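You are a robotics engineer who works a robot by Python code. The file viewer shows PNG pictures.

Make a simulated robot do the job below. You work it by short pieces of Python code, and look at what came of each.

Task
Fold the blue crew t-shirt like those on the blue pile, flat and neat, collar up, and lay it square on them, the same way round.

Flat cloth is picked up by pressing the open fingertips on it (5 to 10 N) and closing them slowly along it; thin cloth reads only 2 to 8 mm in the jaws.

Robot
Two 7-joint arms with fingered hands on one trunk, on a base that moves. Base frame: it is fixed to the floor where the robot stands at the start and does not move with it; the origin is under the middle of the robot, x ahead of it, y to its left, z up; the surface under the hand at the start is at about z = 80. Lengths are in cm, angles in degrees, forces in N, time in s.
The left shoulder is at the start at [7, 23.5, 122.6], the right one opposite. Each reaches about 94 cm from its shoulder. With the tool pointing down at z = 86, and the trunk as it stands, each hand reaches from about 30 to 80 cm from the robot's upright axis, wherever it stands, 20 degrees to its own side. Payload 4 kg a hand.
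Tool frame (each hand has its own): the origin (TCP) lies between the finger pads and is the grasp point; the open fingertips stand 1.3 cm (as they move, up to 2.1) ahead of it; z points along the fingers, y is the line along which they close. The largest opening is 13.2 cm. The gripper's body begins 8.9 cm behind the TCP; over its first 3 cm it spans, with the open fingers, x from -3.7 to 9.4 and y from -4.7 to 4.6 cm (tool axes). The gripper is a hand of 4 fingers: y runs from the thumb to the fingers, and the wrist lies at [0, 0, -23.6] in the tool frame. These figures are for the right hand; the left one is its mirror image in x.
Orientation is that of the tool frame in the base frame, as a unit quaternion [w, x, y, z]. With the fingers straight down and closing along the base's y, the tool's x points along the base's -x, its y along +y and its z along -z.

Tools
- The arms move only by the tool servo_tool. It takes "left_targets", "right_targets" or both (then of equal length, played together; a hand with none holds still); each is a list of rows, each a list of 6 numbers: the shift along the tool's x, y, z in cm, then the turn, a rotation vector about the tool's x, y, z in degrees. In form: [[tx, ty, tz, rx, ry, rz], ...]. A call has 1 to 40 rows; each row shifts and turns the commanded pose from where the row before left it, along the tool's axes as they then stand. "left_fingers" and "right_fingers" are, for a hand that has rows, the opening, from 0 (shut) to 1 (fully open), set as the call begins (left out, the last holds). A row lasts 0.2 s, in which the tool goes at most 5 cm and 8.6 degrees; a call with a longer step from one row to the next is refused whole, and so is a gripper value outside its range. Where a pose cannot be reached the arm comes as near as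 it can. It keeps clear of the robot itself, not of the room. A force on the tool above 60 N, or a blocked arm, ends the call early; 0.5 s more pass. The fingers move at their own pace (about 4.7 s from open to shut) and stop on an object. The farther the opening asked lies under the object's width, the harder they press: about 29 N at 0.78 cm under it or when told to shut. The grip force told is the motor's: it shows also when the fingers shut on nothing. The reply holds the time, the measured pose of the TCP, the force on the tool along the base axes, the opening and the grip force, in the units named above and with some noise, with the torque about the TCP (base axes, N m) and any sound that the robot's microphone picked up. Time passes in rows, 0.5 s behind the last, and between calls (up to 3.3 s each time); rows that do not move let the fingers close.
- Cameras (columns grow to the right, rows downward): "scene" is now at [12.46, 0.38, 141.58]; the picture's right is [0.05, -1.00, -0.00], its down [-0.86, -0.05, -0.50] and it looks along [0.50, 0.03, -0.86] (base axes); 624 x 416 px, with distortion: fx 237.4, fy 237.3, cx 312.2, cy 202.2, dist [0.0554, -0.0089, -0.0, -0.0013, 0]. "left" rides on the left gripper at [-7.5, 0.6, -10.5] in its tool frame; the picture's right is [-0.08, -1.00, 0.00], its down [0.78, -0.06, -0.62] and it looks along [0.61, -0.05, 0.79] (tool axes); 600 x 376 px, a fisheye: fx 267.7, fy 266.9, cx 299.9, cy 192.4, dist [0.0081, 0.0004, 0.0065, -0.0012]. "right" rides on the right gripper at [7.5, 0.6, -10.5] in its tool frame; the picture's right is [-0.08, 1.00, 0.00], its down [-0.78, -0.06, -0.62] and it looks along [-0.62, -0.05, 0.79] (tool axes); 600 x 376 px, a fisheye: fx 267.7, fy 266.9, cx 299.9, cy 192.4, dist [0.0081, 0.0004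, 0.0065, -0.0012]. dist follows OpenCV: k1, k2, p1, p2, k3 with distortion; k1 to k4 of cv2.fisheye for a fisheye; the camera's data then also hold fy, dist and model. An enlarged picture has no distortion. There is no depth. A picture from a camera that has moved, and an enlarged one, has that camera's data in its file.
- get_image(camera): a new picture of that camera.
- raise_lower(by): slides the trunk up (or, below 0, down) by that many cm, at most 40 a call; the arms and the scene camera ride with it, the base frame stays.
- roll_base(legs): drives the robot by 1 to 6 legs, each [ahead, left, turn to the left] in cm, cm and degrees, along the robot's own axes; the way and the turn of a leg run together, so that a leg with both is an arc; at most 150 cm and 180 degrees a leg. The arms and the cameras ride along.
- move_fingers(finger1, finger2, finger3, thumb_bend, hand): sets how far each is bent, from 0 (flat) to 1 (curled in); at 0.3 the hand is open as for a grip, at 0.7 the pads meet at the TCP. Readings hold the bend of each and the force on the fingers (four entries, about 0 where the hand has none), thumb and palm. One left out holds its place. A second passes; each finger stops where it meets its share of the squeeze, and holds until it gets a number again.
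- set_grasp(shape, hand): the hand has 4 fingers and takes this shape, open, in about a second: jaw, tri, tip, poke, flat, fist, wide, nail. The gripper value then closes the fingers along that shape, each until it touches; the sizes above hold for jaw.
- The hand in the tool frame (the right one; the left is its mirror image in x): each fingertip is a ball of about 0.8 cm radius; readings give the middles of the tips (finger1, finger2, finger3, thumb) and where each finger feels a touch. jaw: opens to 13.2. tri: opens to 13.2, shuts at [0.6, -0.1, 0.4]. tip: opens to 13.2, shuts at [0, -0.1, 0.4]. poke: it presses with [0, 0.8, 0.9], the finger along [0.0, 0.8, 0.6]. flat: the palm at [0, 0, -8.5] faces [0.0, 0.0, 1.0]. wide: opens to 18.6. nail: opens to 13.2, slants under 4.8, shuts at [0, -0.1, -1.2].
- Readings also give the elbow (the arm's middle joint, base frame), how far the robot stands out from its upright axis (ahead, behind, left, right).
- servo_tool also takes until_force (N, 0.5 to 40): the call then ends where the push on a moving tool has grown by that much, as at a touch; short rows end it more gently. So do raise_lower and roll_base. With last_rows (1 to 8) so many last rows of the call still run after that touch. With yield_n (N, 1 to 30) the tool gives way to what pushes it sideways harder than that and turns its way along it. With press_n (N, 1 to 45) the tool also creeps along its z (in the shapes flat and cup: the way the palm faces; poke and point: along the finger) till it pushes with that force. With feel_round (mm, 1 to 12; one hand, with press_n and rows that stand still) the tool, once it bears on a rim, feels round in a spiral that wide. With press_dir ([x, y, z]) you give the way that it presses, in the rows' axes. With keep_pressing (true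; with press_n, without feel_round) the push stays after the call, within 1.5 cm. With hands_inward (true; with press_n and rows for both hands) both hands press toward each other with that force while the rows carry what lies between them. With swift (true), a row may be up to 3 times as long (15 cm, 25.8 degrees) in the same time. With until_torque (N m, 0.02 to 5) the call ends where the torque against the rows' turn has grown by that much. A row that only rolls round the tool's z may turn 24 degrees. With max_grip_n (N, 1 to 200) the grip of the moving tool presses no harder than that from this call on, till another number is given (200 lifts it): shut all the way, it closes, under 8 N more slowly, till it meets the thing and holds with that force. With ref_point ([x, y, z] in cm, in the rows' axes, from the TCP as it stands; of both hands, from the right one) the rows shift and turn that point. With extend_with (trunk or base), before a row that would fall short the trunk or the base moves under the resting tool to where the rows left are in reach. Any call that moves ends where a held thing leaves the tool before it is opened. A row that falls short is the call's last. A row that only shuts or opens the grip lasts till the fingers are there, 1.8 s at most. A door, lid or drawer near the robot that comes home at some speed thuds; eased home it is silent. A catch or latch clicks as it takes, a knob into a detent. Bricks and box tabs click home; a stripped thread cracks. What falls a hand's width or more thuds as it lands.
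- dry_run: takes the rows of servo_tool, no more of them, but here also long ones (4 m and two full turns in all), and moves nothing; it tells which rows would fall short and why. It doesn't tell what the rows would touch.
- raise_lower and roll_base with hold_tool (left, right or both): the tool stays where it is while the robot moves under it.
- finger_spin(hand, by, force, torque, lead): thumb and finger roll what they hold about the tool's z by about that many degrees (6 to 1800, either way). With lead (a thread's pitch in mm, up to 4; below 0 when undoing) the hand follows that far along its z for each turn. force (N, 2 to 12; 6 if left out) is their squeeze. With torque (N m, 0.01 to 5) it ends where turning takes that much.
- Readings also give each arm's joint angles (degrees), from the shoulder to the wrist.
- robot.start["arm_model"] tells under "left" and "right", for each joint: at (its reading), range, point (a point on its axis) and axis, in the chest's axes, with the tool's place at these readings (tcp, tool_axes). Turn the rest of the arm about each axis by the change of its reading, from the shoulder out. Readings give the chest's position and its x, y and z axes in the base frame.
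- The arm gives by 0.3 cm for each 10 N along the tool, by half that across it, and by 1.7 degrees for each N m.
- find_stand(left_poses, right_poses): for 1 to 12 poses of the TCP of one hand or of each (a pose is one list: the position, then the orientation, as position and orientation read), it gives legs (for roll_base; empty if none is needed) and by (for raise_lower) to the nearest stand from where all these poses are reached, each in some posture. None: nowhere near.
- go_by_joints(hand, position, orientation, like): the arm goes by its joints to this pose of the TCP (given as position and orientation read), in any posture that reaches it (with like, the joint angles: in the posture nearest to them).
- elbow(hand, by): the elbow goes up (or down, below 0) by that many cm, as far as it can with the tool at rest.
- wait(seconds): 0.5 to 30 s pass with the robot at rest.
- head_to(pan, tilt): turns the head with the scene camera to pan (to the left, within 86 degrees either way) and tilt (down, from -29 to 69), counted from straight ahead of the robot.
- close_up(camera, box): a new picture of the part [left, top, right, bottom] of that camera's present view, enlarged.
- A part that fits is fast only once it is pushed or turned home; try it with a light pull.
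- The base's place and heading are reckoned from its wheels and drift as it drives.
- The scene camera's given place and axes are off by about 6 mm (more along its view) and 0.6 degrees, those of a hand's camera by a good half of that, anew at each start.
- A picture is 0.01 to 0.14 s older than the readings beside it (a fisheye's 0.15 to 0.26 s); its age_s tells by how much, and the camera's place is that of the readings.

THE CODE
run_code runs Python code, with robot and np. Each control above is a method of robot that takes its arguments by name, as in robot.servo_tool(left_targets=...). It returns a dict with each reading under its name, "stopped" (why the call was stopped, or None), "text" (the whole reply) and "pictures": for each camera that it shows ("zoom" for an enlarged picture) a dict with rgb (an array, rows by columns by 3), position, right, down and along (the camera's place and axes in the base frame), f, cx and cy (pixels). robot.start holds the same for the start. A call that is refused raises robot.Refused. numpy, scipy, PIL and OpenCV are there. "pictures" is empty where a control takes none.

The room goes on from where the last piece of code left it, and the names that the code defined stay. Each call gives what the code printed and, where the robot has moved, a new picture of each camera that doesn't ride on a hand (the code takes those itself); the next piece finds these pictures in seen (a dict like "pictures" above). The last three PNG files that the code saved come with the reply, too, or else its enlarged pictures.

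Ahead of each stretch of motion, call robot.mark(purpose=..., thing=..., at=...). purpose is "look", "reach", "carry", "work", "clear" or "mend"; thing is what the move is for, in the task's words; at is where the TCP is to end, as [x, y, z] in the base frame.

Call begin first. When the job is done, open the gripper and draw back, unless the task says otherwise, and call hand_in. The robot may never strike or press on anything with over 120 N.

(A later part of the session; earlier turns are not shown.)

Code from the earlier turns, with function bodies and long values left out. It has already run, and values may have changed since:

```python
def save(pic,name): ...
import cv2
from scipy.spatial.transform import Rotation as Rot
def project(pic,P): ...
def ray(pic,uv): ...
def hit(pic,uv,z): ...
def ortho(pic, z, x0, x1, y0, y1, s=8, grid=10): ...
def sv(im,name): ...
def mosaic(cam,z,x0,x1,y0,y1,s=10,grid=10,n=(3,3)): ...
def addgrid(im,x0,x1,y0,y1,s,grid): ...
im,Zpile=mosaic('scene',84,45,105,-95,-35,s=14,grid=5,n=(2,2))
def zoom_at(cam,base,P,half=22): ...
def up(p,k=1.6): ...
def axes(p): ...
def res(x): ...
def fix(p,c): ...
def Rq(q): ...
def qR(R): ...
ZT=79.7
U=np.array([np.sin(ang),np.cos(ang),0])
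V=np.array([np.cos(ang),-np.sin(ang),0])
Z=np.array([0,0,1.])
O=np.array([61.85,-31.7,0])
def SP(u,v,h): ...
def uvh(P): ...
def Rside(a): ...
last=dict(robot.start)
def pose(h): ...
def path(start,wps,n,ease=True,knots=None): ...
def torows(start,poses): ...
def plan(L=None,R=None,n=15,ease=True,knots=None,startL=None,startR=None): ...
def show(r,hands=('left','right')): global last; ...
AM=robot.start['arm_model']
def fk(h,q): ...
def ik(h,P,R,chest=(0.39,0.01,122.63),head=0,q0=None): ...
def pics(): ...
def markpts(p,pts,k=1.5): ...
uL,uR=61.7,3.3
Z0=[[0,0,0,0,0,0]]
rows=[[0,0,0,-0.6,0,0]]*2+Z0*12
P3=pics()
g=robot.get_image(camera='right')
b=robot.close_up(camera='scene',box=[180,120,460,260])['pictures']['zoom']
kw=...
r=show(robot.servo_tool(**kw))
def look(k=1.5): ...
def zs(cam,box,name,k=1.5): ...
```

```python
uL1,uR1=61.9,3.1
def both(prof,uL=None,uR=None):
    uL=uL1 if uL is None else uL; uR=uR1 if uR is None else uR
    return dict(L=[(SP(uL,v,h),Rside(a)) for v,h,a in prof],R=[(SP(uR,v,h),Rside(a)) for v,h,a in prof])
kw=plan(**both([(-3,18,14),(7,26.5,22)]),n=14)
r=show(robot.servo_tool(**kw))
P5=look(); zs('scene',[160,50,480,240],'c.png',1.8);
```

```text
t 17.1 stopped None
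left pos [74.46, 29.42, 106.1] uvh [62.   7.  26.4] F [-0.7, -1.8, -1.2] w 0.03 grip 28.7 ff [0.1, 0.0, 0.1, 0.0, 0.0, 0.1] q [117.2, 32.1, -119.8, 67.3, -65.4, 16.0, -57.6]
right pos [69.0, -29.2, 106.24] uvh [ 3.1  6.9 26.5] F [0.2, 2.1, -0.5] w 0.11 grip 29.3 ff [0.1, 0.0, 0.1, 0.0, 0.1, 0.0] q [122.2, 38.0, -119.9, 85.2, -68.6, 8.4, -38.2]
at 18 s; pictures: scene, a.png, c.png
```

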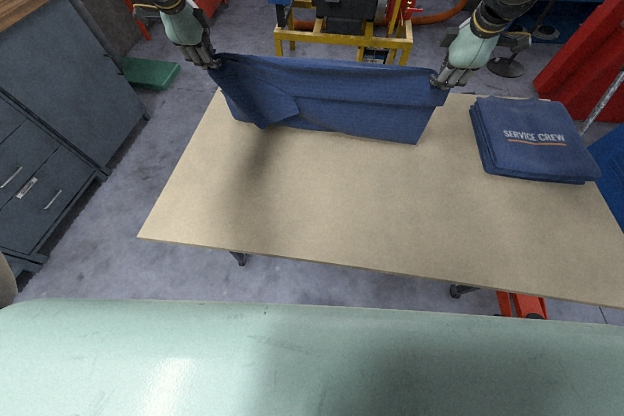

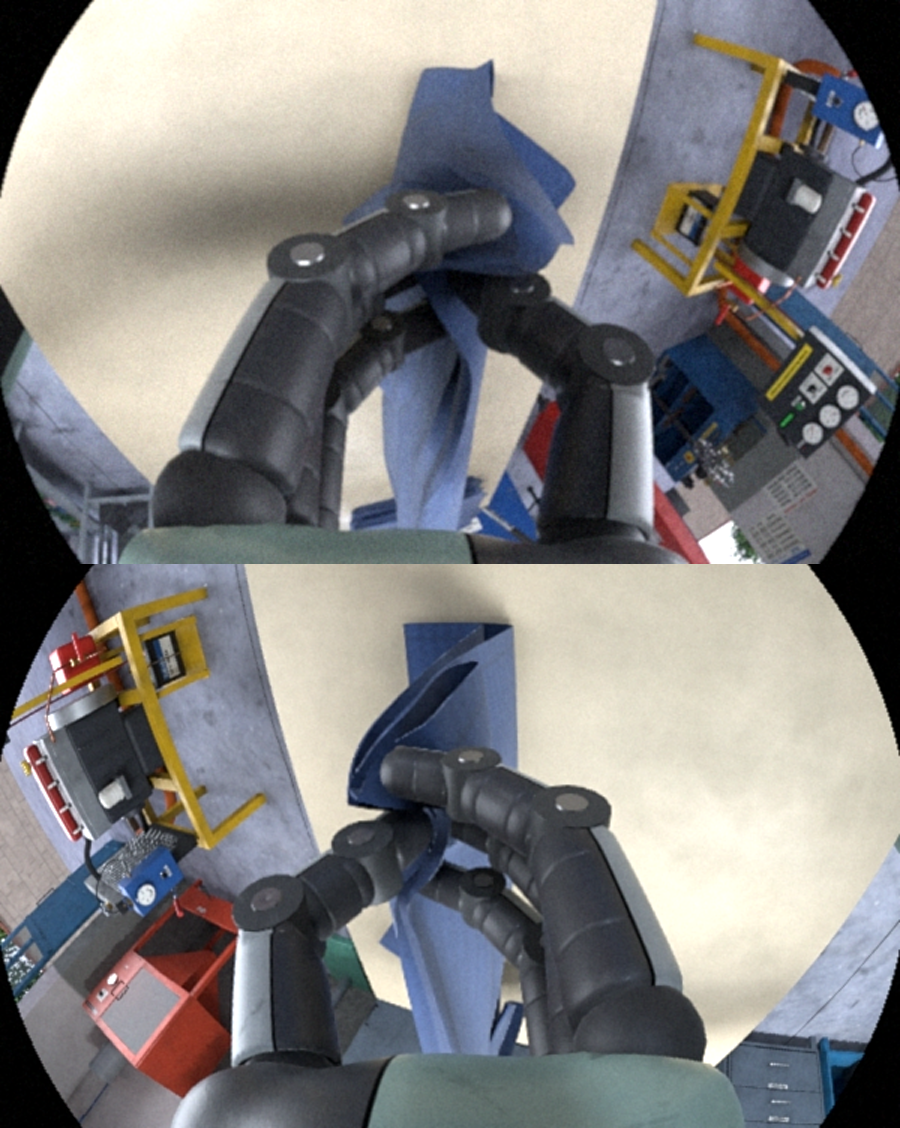

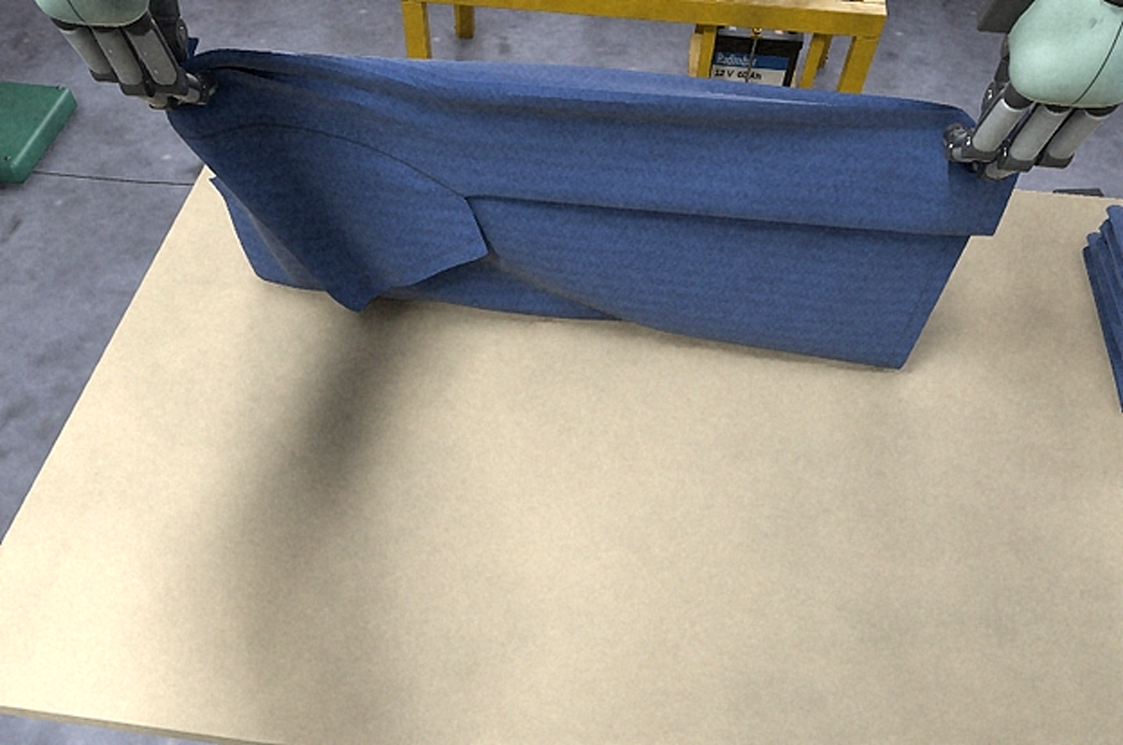

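```python
zp=robot.close_up(camera='scene',box=[160,50,480,240])['pictures']['zoom']
def tri(obs):
    A=np.zeros((3,3)); b=np.zeros(3)
    for p,uv in obs:
        d=ray(p,uv)[0]; M=np.eye(3)-np.outer(d,d); A+=M; b+=M@np.asarray(p['position'])
    X=np.linalg.solve(A,b)
    return X,[round(float(np.linalg.norm(np.cross(X-p['position'],ray(p,uv)[0]))),2) for p,uv in obs]
def alongray(p,uv,hs): return np.round([uvh(hit(p,uv,ZT+h)[0]) for h in hs],1).tolist()
print('tip',alongray(zp,np.array([360,311])/1.8,[0,2,4,6]))
print('pit',alongray(zp,np.array([468,198])/1.8,[12,14,16,18]))
print('slv',alongray(zp,np.array([487,253])/1.8,[6,8,10,12]))
print('hemcorner',alongray(zp,np.array([992,235])/1.8,[14,16,18,20]))
print('hem bottom',alongray(zp,np.array([903,368])/1.8,[0,1,2]))
X,e=tri([(zp,np.array([992,235])/1.8),(P5['right'],np.array([477,661-564])/1.5)]); print(uvh(X),e)
a=zs('right',[270,260,370,340],'a.png'); b=zs('left',[200,30,400,200],'b.png')
```

```text
tip [[54.7, 11.9, 0.0], [53.8, 9.9, 2.0], [52.9, 7.8, 4.0], [52.0, 5.7, 6.0]]
pit [[43.2, 15.1, 12.0], [42.6, 12.4, 14.0], [41.9, 9.7, 16.0], [41.3, 7.0, 18.0]]
slv [[41.8, 15.2, 6.0], [41.2, 12.8, 8.0], [40.7, 10.4, 10.0], [40.2, 8.0, 12.0]]
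hemcorner [[-2.1, 13.9, 14.0], [-0.9, 11.2, 16.0], [0.3, 8.4, 18.0], [1.6, 5.7, 20.0]]
hem bottom [[0.2, 11.8, 0.0], [0.7, 10.8, 1.0], [1.1, 9.8, 2.0]]
[-0.23218892  8.89071036 17.39046965] [0.35, 0.35]
at 19 s; pictures: a.png, b.png
```

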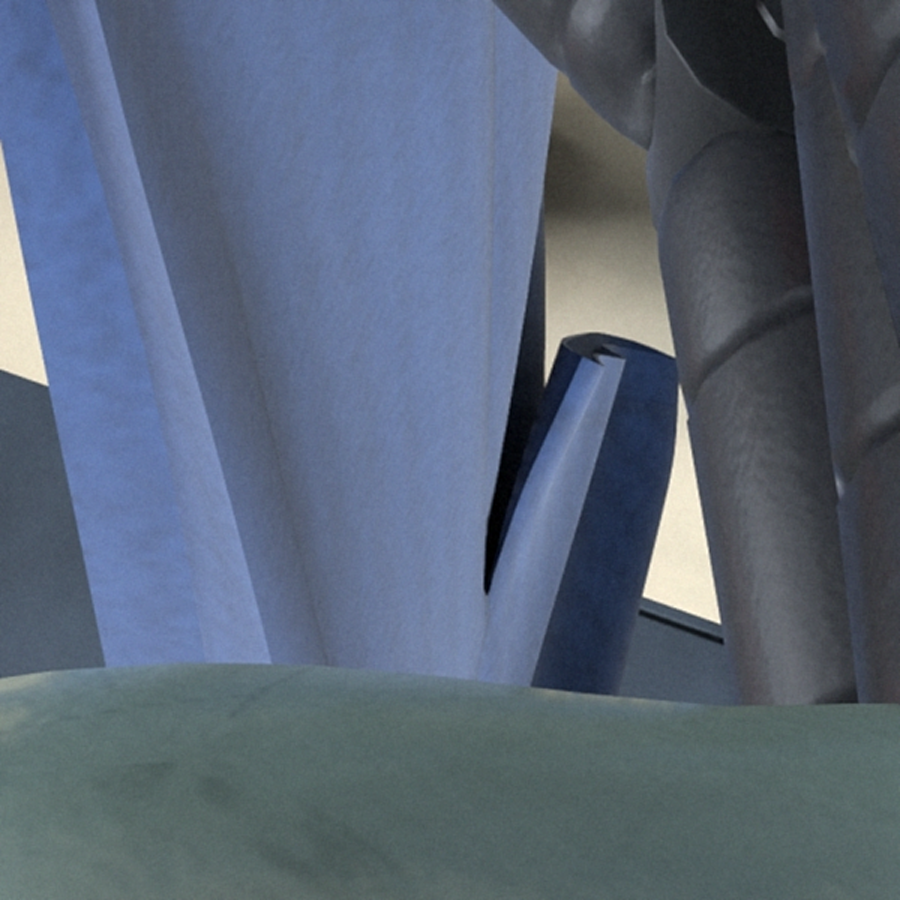

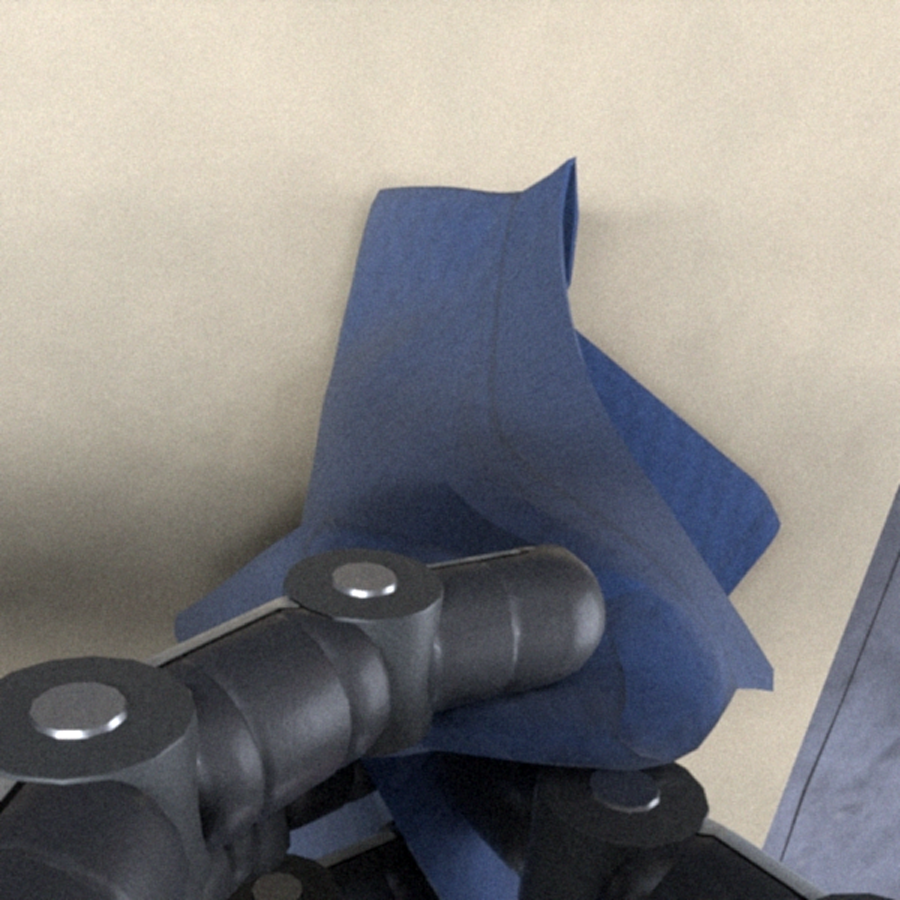

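```python
prof=[(6,21.7,24),(1,18.3,26),(-5,13.8,28),(-10,9.8,30),(-14,7,31),(-18,4.6,32),(-22.3,2.7,32)]
kw=plan(**both(prof),n=20)
d=robot.dry_run(**kw); print(d['text'][:300])
if 'short' not in d['text']:
    r=show(robot.servo_tool(**kw))
    P6=look(); zs('scene',[140,110,480,290],'c.png',1.8);
```

```text
every row is in reach
left fingertips at the last pose, as now bent (base frame): [[46.4, 34.0, 82.9], [45.1, 31.8, 81.2], [45.4, 29.4, 81.9], [46.4, 31.7, 82.7]]
right fingertips at the last pose, as now bent (base frame): [[40.5, -29.1, 83.0], [39.8, -26.7, 81.4], [40.9, -24.5, 82.5], [41.2, -26.9
t 23.1 stopped None
left pos [45.33, 31.74, 82.29] uvh [ 61.7 -22.2   2.6] F [-0.6, -2.0, -0.4] w 0.03 grip 28.9 ff [0.0, 0.1, 0.1, 0.0, 0.1, 0.0] q [89.1, 79.9, -122.1, 132.6, -33.1, -40.7, -63.8]
right pos [39.95, -26.72, 82.35] uvh [  3.  -22.3   2.6] F [0.7, 2.5, -0.4] w 0.11 grip 29.1 ff [0.0, 0.1, 0.0, 0.0, 0.0, 0.0] q [89.5, 63.8, -125.2, 142.0, -53.6, -58.2, -21.7]
at 23 s; pictures: scene, a.png, c.png
```

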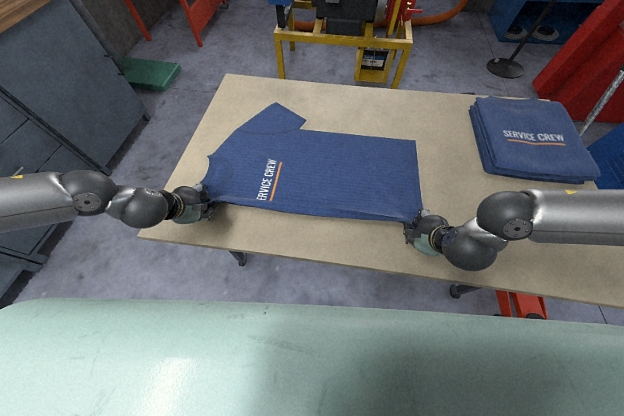

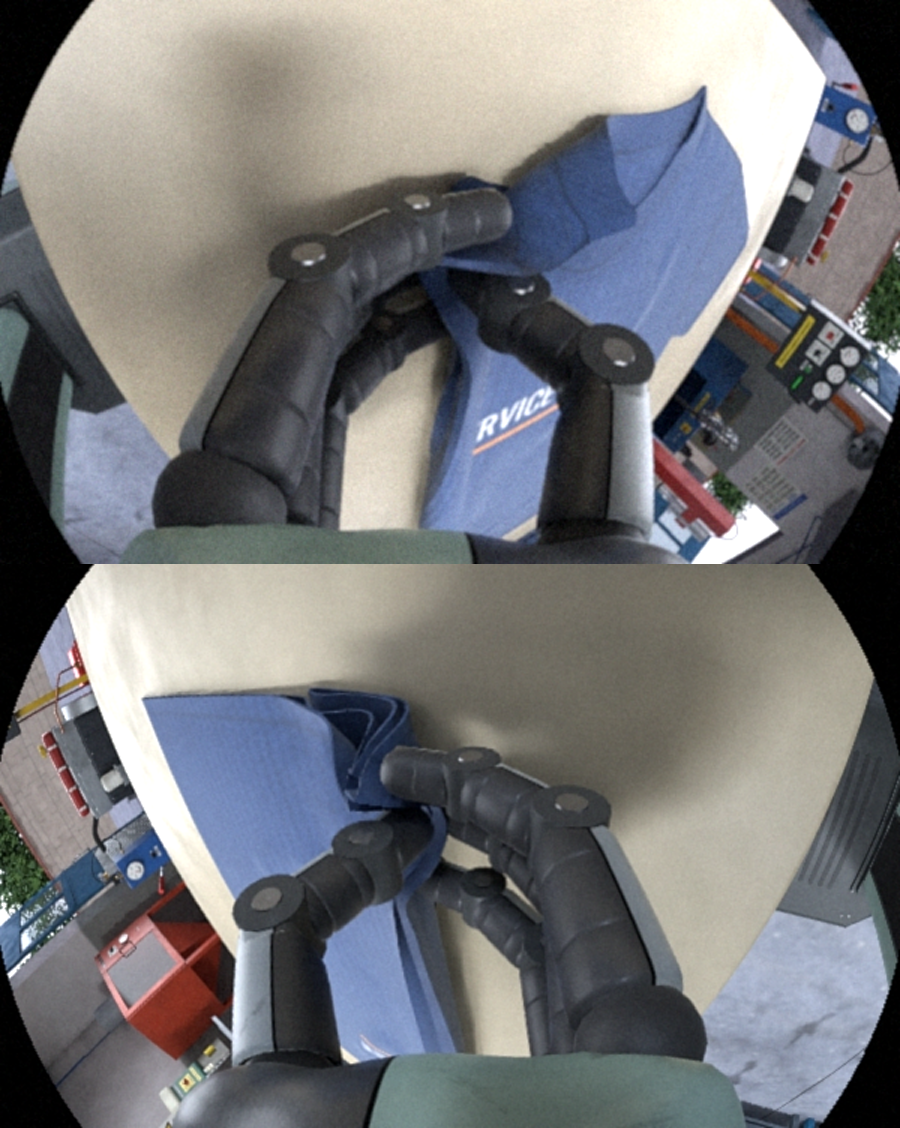

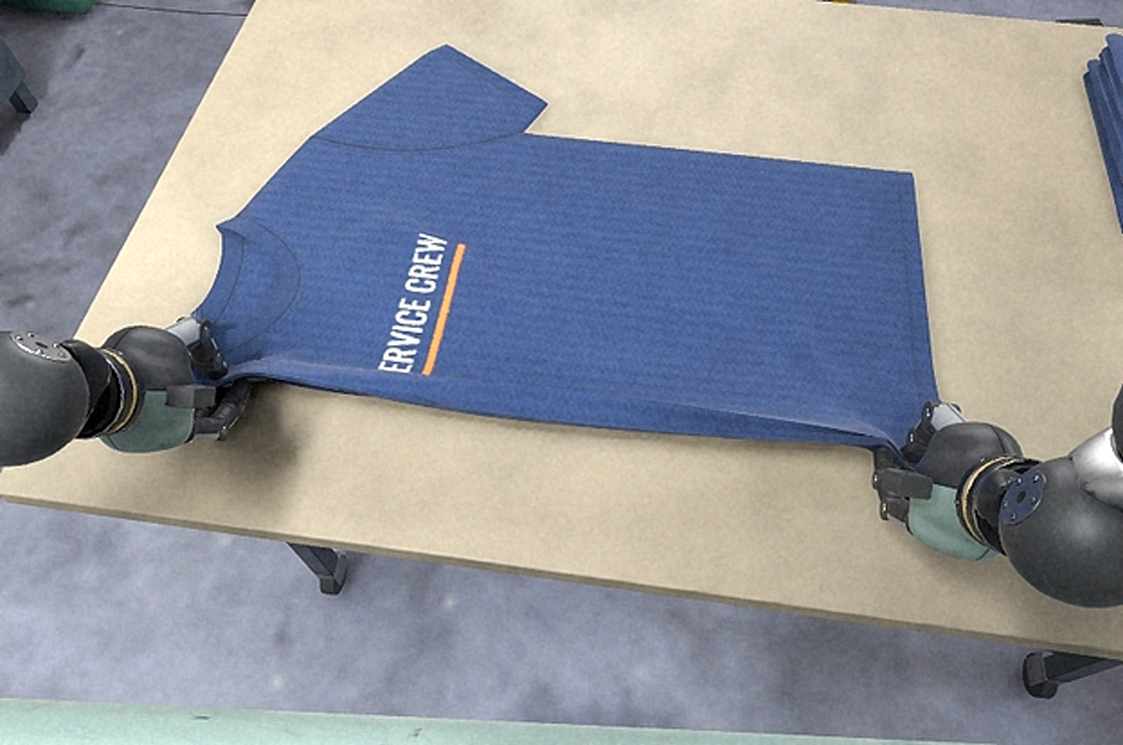

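```python
prof=[(-22.6,3.1,28),(-24.0,3.3,21),(-26.3,3.5,11),(-27,6,4),(-25.5,10,0)]
kw=plan(**both(prof),n=15,ease=False,knots=np.array([0,4,7,10,12.5,15])/15)
d=robot.dry_run(**kw); print(d['text'][:300])
if 'short' not in d['text']:
    robot.mark(purpose='clear',thing='blue crew t-shirt, near fold',at=[float(v) for v in SP(uL1,-25.5,10)])
    r=show(robot.servo_tool(left_fingers=0.35,right_fingers=0.35,**kw))
    P7=look(); zs('scene',[140,110,480,290],'c.png',1.8);
```

```text
every row is in reach
left fingertips at the last pose, as now bent (base frame): [[43.5, 34.5, 89.7], [41.3, 32.3, 88.9], [41.9, 30.0, 89.2], [43.2, 32.2, 89.4]]
right fingertips at the last pose, as now bent (base frame): [[37.5, -28.7, 89.9], [36.1, -26.3, 88.9], [37.6, -24.1, 89.4], [38.0, -26.4
t 26.9 stopped None
left pos [42.07, 32.26, 89.71] uvh [ 61.9 -25.5  10. ] F [-0.1, -0.1, 0.1] w 4.62 grip 0.0 ff [0.1, 0.0, 0.1, 0.0, 0.0, 0.1] q [109.8, 63.8, -117.2, 123.7, -77.6, 2.1, -37.2]
right pos [36.72, -26.35, 89.67] uvh [  3.1 -25.5  10. ] F [0.4, -0.4, 0.4] w 4.7 grip 0.1 ff [0.0, 0.0, 0.0, 0.1, 0.1, 0.1] q [110.8, 58.4, -118.3, 137.2, -75.4, -0.7, -8.8]
at 27 s; pictures: scene, a.png, c.png
```

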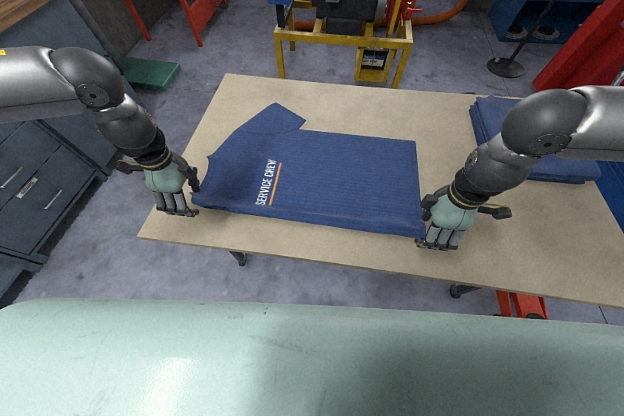

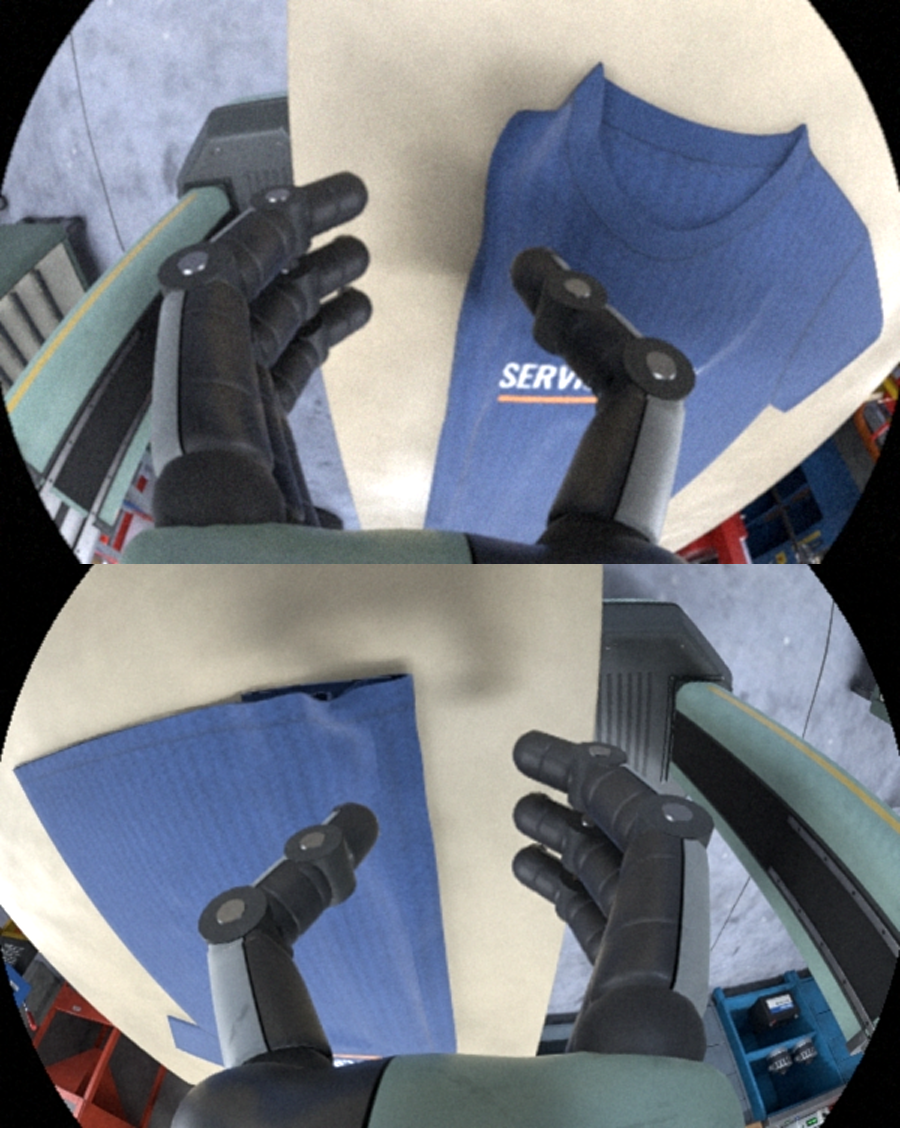

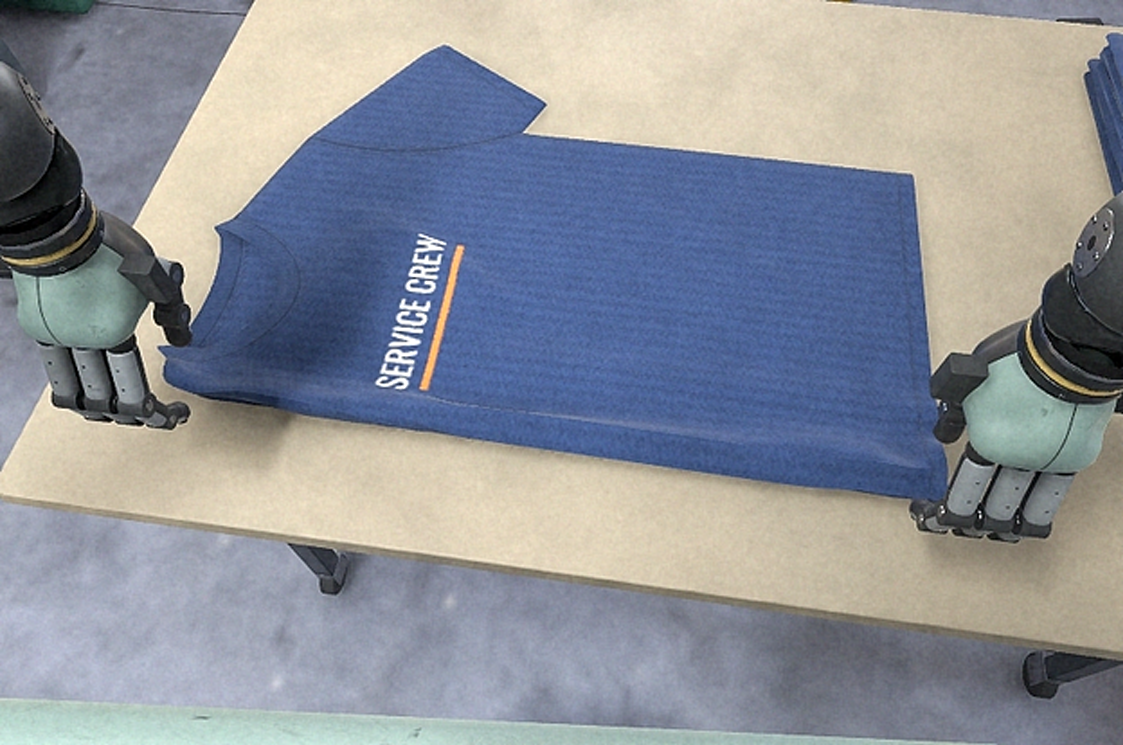

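```python
def uvmap(pics_,h,u0,u1,v0,v1,s=12,grid=5):
    # up=+v, left=+u
    vs=np.arange(v1,v0,-1/s); us=np.arange(u1,u0,-1/s); Vv,Uu=np.meshgrid(vs,us,indexing='ij')
    P=O+Uu[...,None]*U+Vv[...,None]*V+(ZT+h)*Z
    im=np.zeros(P.shape[:2]+(3,),np.uint8)
    for zp in pics_:
        q,zq=project(zp,P); hh,w=zp['rgb'].shape[:2]
        m=(zq>0)&(q[...,0]>1)&(q[...,0]<w-2)&(q[...,1]>1)&(q[...,1]<hh-2)
        t=cv2.remap(np.clip(np.asarray(zp['rgb'])*1.25,0,255).astype(np.uint8),q[...,0].astype(np.float32),q[...,1].astype(np.float32),cv2.INTER_LINEAR); im[m]=t[m]
    return addgrid(im,v0,v1,u0,u1,s,grid)
def tiles(cam,box,n=(3,2)):
    out=[robot.get_image(camera=cam)['pictures'][cam]]; H,W=out[0]['rgb'].shape[:2]
    for i in range(n[0]):
        for j in range(n[1]):
            b=[box[0]+(box[2]-box[0])*i/n[0]-3,box[1]+(box[3]-box[1])*j/n[1]-3,box[0]+(box[2]-box[0])*(i+1)/n[0]+3,box[1]+(box[3]-box[1])*(j+1)/n[1]+3]
            b=[int(max(0,b[0])),int(max(0,b[1])),int(min(W,b[2])),int(min(H,b[3]))]
            out.append(robot.close_up(camera=cam,box=b)['pictures']['zoom'])
    return out
T=tiles('scene',[170,90,450,250]); sv(uvmap(T,0.8,-8,78,-34,32,s=14),'a.png')
zs('right',[150,50,290,130],'b.png'); zs('left',[290,30,450,190],'c.png');
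```

```text
at 27 s; pictures: a.png, b.png, c.png
```

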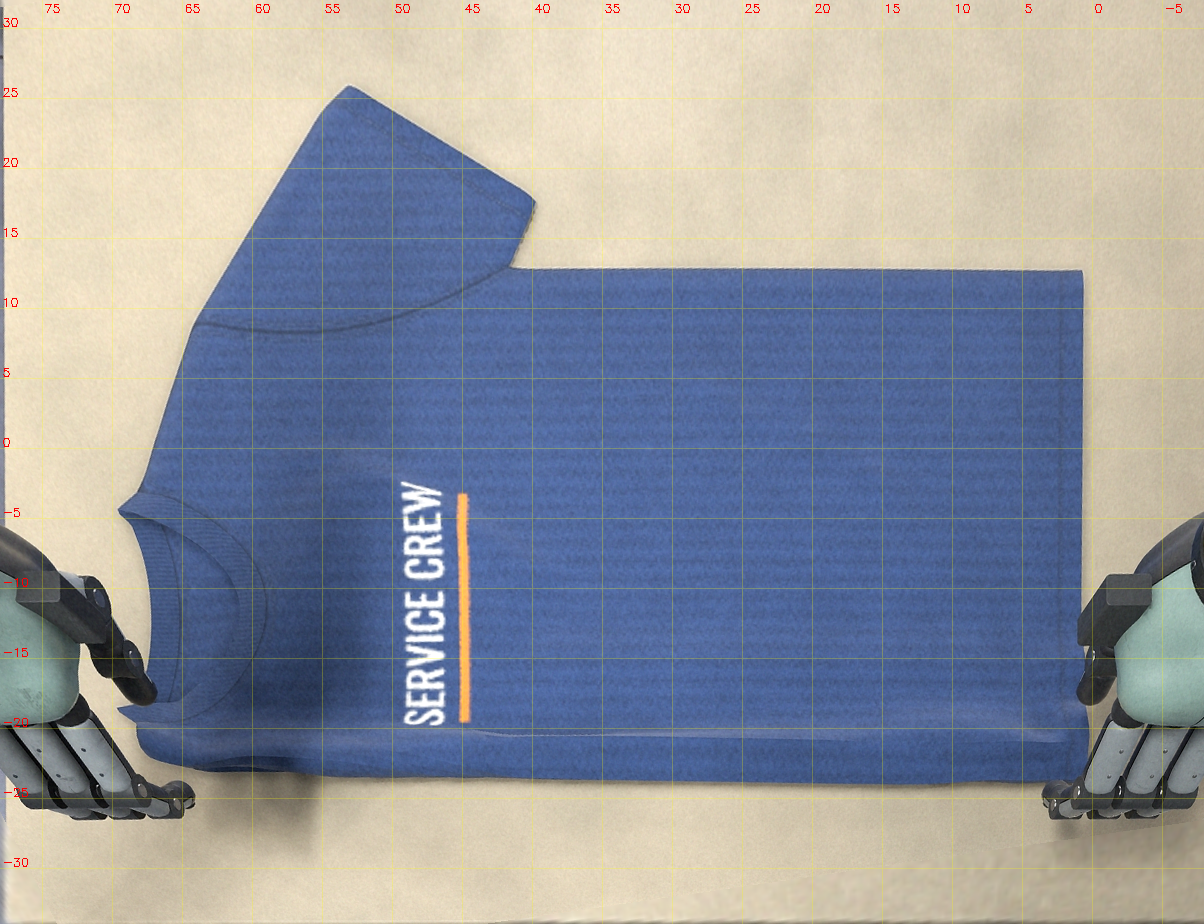

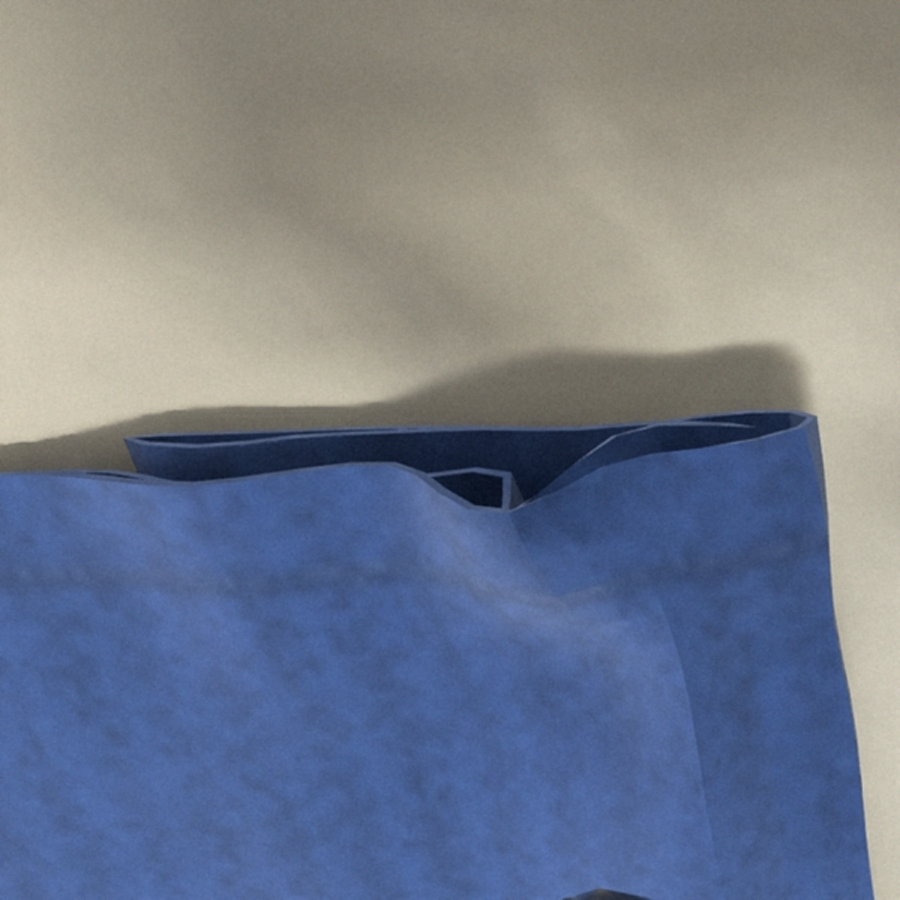

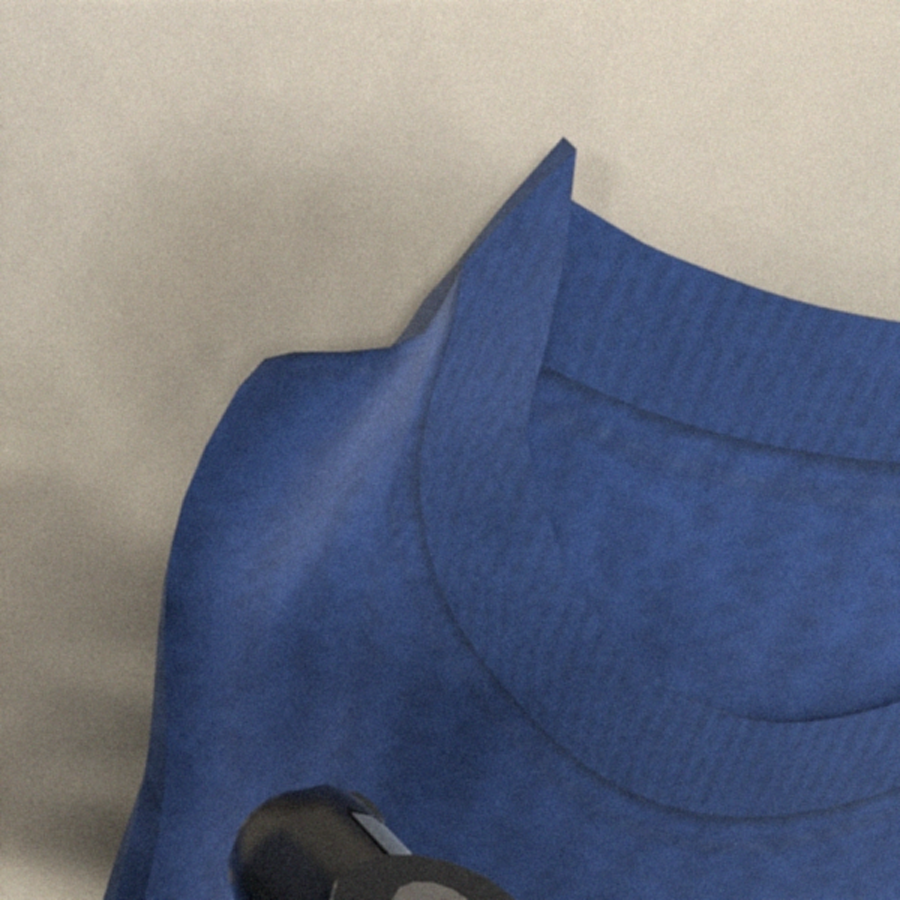

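```python
print('flap edge',np.round(uvh(hit(P7['right'],np.array([[243,695-564],[412,675-564],[15,768-564]])/1.5,ZT+.6)),1))
print('left',np.round(uvh(hit(P7['left'],np.array([[601,62],[805,124],[490,170],[470,300],[868,235]])/1.5,ZT+.9)),1))
def margin(h,q):
    lo,hi=np.array(AM[h]['range']).T; return float(np.min(np.minimum(q-lo,hi-q)))
for d_,cz in ((8,122.6),(12,122.6),(15,122.6),(10,116),(14,116)):
    c=np.array([0.39,0,0])+d_*V; c[2]=cz; out=[]
    for v,h,a in ((2.5,1.9,0),(-20,27,0),(-20,27,-8),(4,2.7,-20),(4,2.7,-30),(8,3.5,-12)):
        ql,el=ik('left',SP(61.8,v,h),Rside(a),c,-5.2); qr,er=ik('right',SP(3.5,v,h),Rside(a),c,-5.2)
        out.append((el,margin('left',ql),er,margin('right',qr)))
    print(d_,cz,out)
ps=[(2.5,1.9,0),(-20,27,0),(4,2.7,-28),(8,3.5,-12)]
f=robot.find_stand(left_poses=[list(map(float,SP(61.8,v,h)))+qR(Rside(a)) for v,h,a in ps],right_poses=[list(map(float,SP(3.5,v,h)))+qR(Rside(a)) for v,h,a in ps]); print(f['text'])
```

```text
flap edge [[ -0.5 -14.8   0.6]
 [ -0.2 -24.    0.6]
 [ -0.7  10.7   0.6]]
left [[ 68.5 -18.8   0.9]
 [ 68.8  -4.1   0.9]
 [ 62.  -23.5   0.9]
 [ 53.3 -23.6   0.9]
 [ 62.7   9.6   0.9]]
8 122.6 [(0.0, 17.0, 0.0, 19.0), (0.16, 1.0, 0.0, 6.0), (0.08, 1.0, 0.0, 10.0), (0.6, 1.0, 0.02, 1.0), (3.27, 1.0, 2.59, 1.0), (0.18, 1.0, 0.01, 4.0)]
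12 122.6 [(0.0, 17.0, 0.0, 19.0), (1.68, 1.0, 0.59, 1.0), (1.48, 1.0, 0.0, 5.0), (0.0, 6.0, 0.0, 11.0), (1.56, 1.0, 0.83, 1.0), (0.0, 13.0, 0.0, 16.0)]
15 122.6 [(0.0, 16.0, 0.0, 19.0), (2.68, 1.0, 2.35, 1.0), (2.28, 1.0, 0.48, 1.0), (0.0, 10.0, 0.0, 14.0), (0.37, 1.0, 0.01, 1.0), (0.0, 13.0, 0.0, 16.0)]
10 116 [(0.0, 14.0, 0.0, 18.0), (0.0, 12.0, 0.0, 6.0), (2.32, 1.0, 0.0, 7.0), (0.01, 1.0, 0.0, 3.0), (2.5, 1.0, 1.64, 1.0), (0.0, 3.0, 0.0, 9.0)]
14 116 [(0.0, 13.0, 0.0, 17.0), (4.47, 1.0, 0.07, 1.0), (3.53, 1.0, 0.0, 6.0), (0.0, 4.0, 0.0, 10.0), (1.09, 1.0, 0.02, 1.0), (0.0, 10.0, 0.0, 14.0)]
legs: [[22.5, 0.0, 0.0]]
by: -20.0
at 27 s; pictures: scene
```

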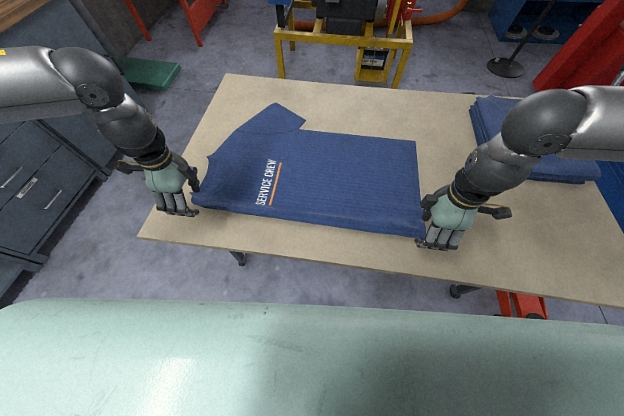

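```python
def emu(Lw,Rw,base,dz,start=None):
    # base=(x,y,heading) relative to the present stand; targets moved inversely
    Rb=Rot.from_euler('z',base[2],degrees=True); c0=np.array([*last['robot x, y, heading'][:2],0.]); t=np.array([base[0],base[1],dz])
    tf=lambda W:[(Rb.inv().apply(p-c0-t)+c0,Rb.inv()*R) for p,R in W]
    kw={}
    if Lw: kw['left_targets']=torows(pose('left'),tf(Lw))
    if Rw: kw['right_targets']=torows(pose('right'),tf(Rw))
    d=robot.dry_run(**kw); import re
    return ' | '.join(l[:120] for l in d['text'].split('\n') if 'fingertips' not in l)
for d_,dz,ae in ((8,0,-18),(10,0,-20),(10,4,-20),(12,4,-22),(12,8,-22),(14,8,-25),(14,4,-25)):
    prof=[(2.5,9,0),(2.5,1.9,0),(-1,9,0),(-12,20,0),(-22,27,0),(-22.5,22.5,-2),(-17,18.3,-5),(-11,13.8,-9),(-6,9.8,-13),(-1.5,5.5,ae+3),(3.3,2.7,ae),(7,3.5,ae+8),(7,10,0)]
    w=both(prof,61.8,3.5)
    print(d_,dz,ae,emu(w['L'],w['R'],(d_*V[0],d_*V[1]+1,-5.2),dz))
```

```text
8 0 -18 left hand would fall short: row 5 (row 5: joint 3, 5 at its end (1 is at the shoulder); short by 0.3 cm and 0.0 degrees;
10 0 -20 left hand would fall short: row 5, 6 (row 5: joint 3, 5 at its end (1 is at the shoulder); short by 2.2 cm and 0.0 degre | right hand would fall short: row 5, 6 (row 5: joint 4, 5 at its end (1 is at the shoulder); short by 1.4 cm and 0.0 degr
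10 4 -20 left hand would fall short: row 5 (row 5: joint 3, 5 at its end (1 is at the shoulder); short by 1.1 cm and 0.0 degrees; | right hand would fall short: row 5, 6 (row 5: joint 4, 5 at its end (1 is at the shoulder); short by 2.3 cm and 0.0 degr
12 4 -22 left hand would fall short: row 5, 6 (row 5: joint 3, 5 at its end (1 is at the shoulder); short by 3.1 cm and 0.0 degre | right hand would fall short: row 5, 6, 7 (row 5: joint 4, 5 at its end (1 is at the shoulder); short by 4.9 cm and 0.0 d
12 8 -22 left hand would fall short: row 5, 6 (row 5: joint 3, 4, 5 at its end (1 is at the shoulder); short by 1.8 cm and 0.0 de | right hand would fall short: row 5, 6 (row 5: joint 4, 5 at its end (1 is at the shoulder); short by 4.7 cm and 0.0 degr
14 8 -25 left hand would fall short: row 5, 6 (row 5: joint 3, 4, 5 at its end (1 is at the shoulder); short by 3.9 cm and 0.0 de | right hand would fall short: row 5, 6, 7 (row 5: joint 4 at its end (1 is at the shoulder); short by 7.0 cm and 0.0 degr
14 4 -25 left hand would fall short: row 5, 6 (row 5: joint 3, 4, 5 at its end (1 is at the shoulder); short by 5.1 cm and 0.0 de | right hand would fall short: row 5, 6, 7 (row 5: joint 4, 5 at its end (1 is at the shoulder); short by 7.4 cm and 0.0 d
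at 27 s; pictures: scene
```

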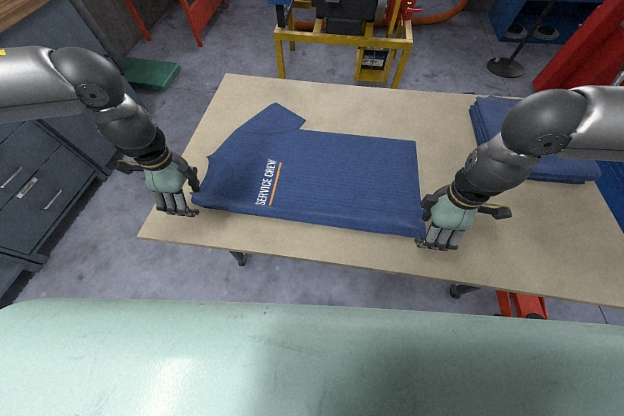

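```python
robot.mark(purpose='reach',thing='blue crew t-shirt, far fold line at shoulder and hem',at=[float(v) for v in SP(61.8,2.5,2)])
r=show(robot.roll_base(legs=[[7.2,0.6,-5.2]])); print(r['robot x, y, heading'],r['chest position'])
kw=plan(**both([(2.3,7,0)],61.7,3.5),n=11)
r=show(robot.servo_tool(left_fingers=0.46,right_fingers=0.46,**kw))
P8=look()
T=tiles('scene',[150,100,480,290]); sv(uvmap(T,0.8,-8,78,-34,32,s=14),'b.png')
```

```text
t 28.5 stopped None
left pos [51.8, 28.64, 89.7] uvh [ 59.2 -15.5  10. ] F [-0.5, -0.5, -0.1] w 4.62 grip 0.0 ff [0.1, 0.1, 0.0, 0.1, 0.0, 0.0] q [109.8, 63.8, -117.2, 123.7, -77.6, 2.0, -37.1]
right pos [41.26, -29.17, 89.7] uvh [  0.7 -20.7  10. ] F [0.0, -0.5, 0.1] w 4.7 grip 0.0 ff [0.0, 0.0, 0.0, 0.0, 0.1, 0.0] q [110.8, 58.4, -118.3, 137.3, -75.4, -0.7, -8.6]
[7.26, 0.68, -5.0] [7.44, 0.23, 122.57]
t 31.2 stopped None
left pos [69.74, 29.57, 86.6] uvh [61.7  2.3  6.9] F [0.0, -0.1, 0.0] w 6.02 grip 0.1 ff [0.1, 0.0, 0.0, 0.0, 0.1, 0.0] q [102.5, 42.5, -120.7, 79.6, -69.2, 12.9, -53.3]
right pos [64.47, -28.39, 86.68] uvh [3.5 2.3 7. ] F [0.0, -0.2, -0.2] w 5.97 grip 0.1 ff [0.0, 0.1, 0.0, 0.1, 0.0, 0.0] q [101.6, 32.4, -118.2, 83.9, -68.7, 11.8, -38.5]
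at 31 s; pictures: scene, a.png, b.png
```

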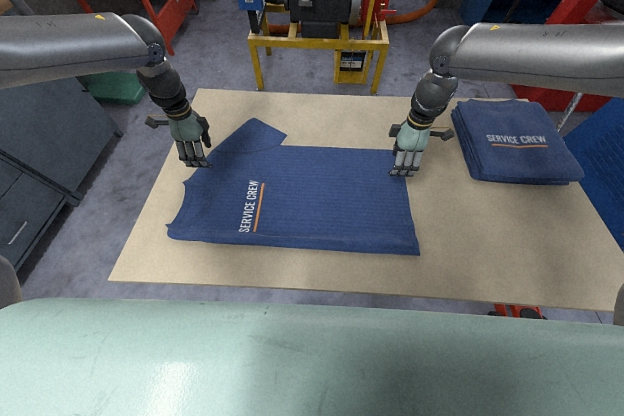

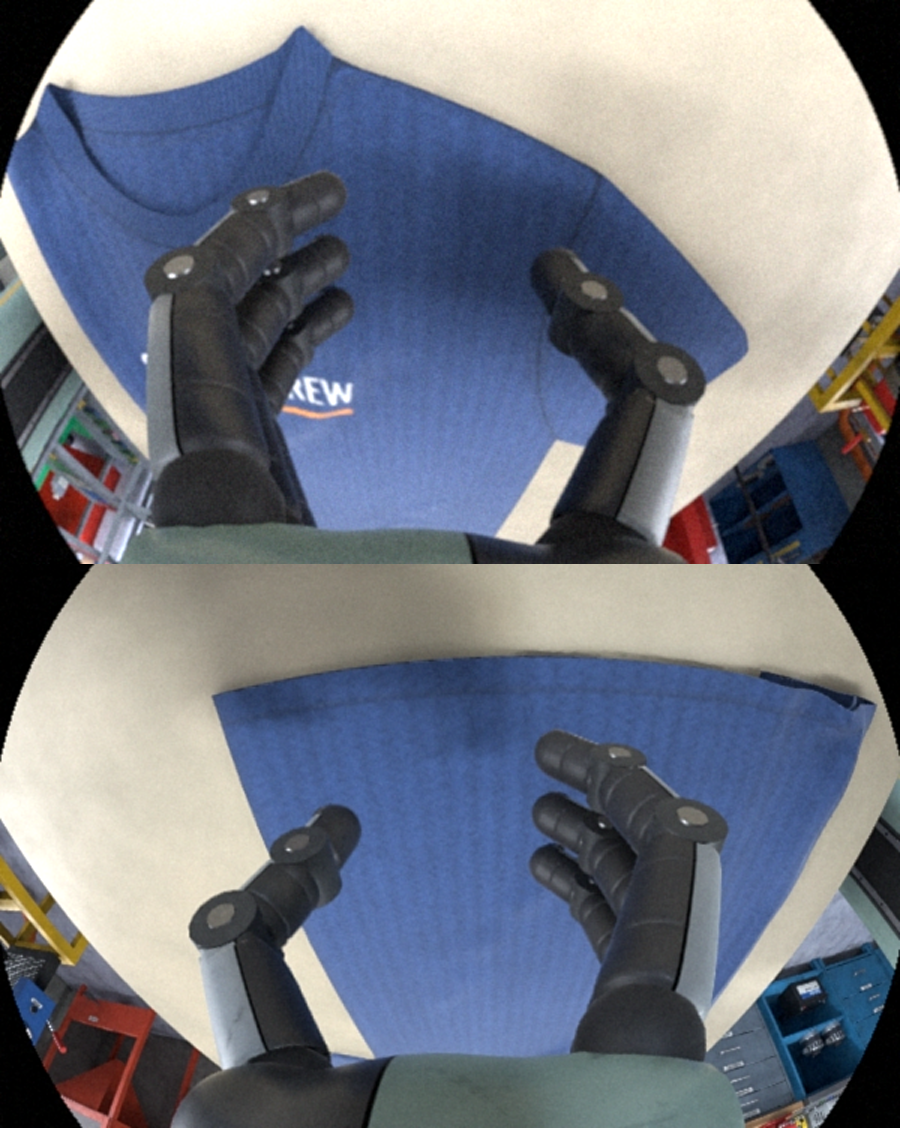

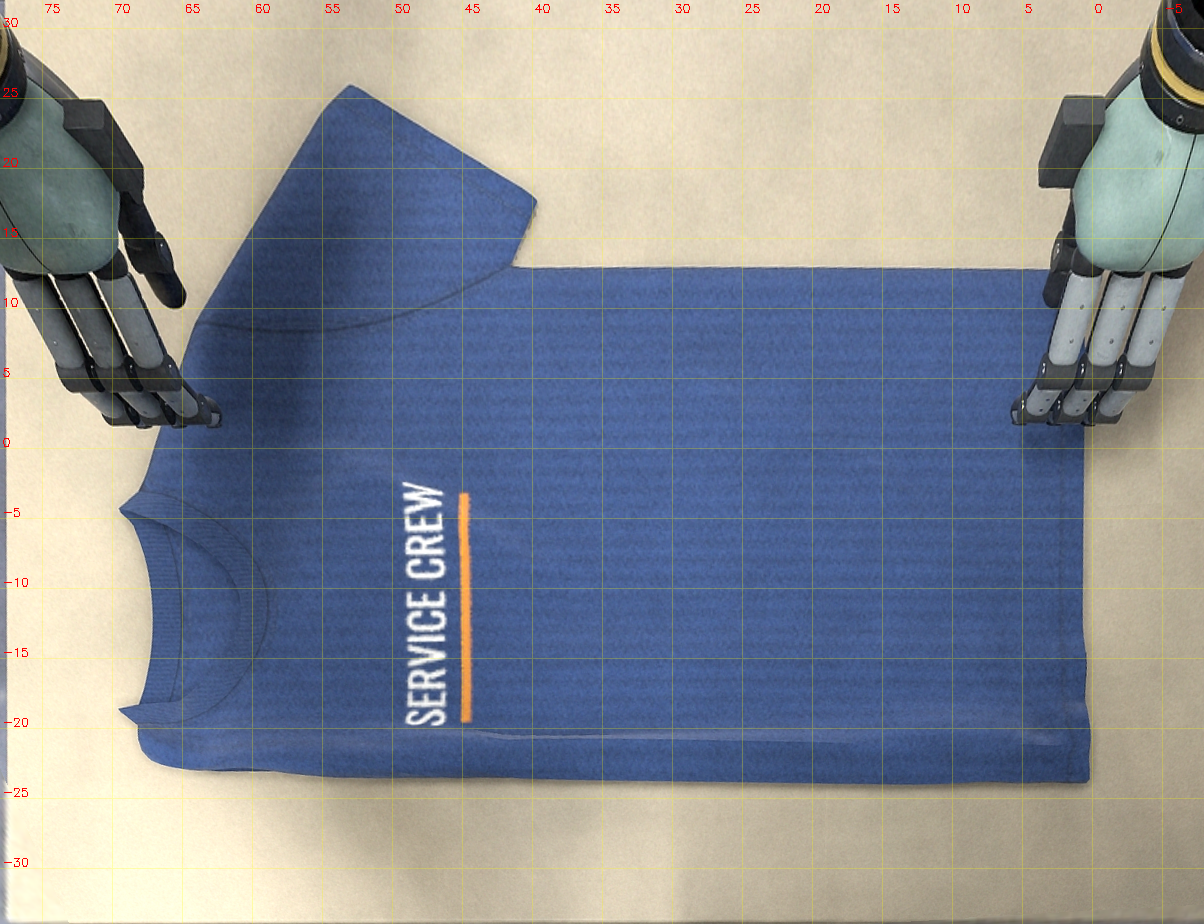

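```python
ZC=ZT+0.6
print('left',np.round(uvh(hit(P8['left'],np.array([[302,27],[50,84],[600,175],[335,57],[556,440]])/1.5,ZC)),1))
print('right',np.round(uvh(hit(P8['right'],np.array([[214,695-564],[440,660-564],[762,673-564],[875,706-564]])/1.5,ZC)),1))
TP=tiles('scene',[440,85,600,195],n=(2,2))
sv(np.hstack([uvmap(Zpile,4.3,-50,-10,-5,45,s=16),uvmap(TP,4.3,-50,-10,-5,45,s=16)]),'a.png')
zp2=zs('scene',[440,85,600,195],'b.png',1.8)
```

```text
left [[ 68.9  -4.2   0.6]
 [ 68.6 -20.    0.6]
 [ 63.2   9.1   0.6]
 [ 67.6  -2.8   0.6]
 [ 40.4  12.8   0.6]]
right [[ -0.9  12.8   0.6]
 [ -0.8   2.2   0.6]
 [ -0.8 -13.5   0.6]
 [ -0.3 -24.3   0.6]]
at 31 s; pictures: a.png, b.png
```

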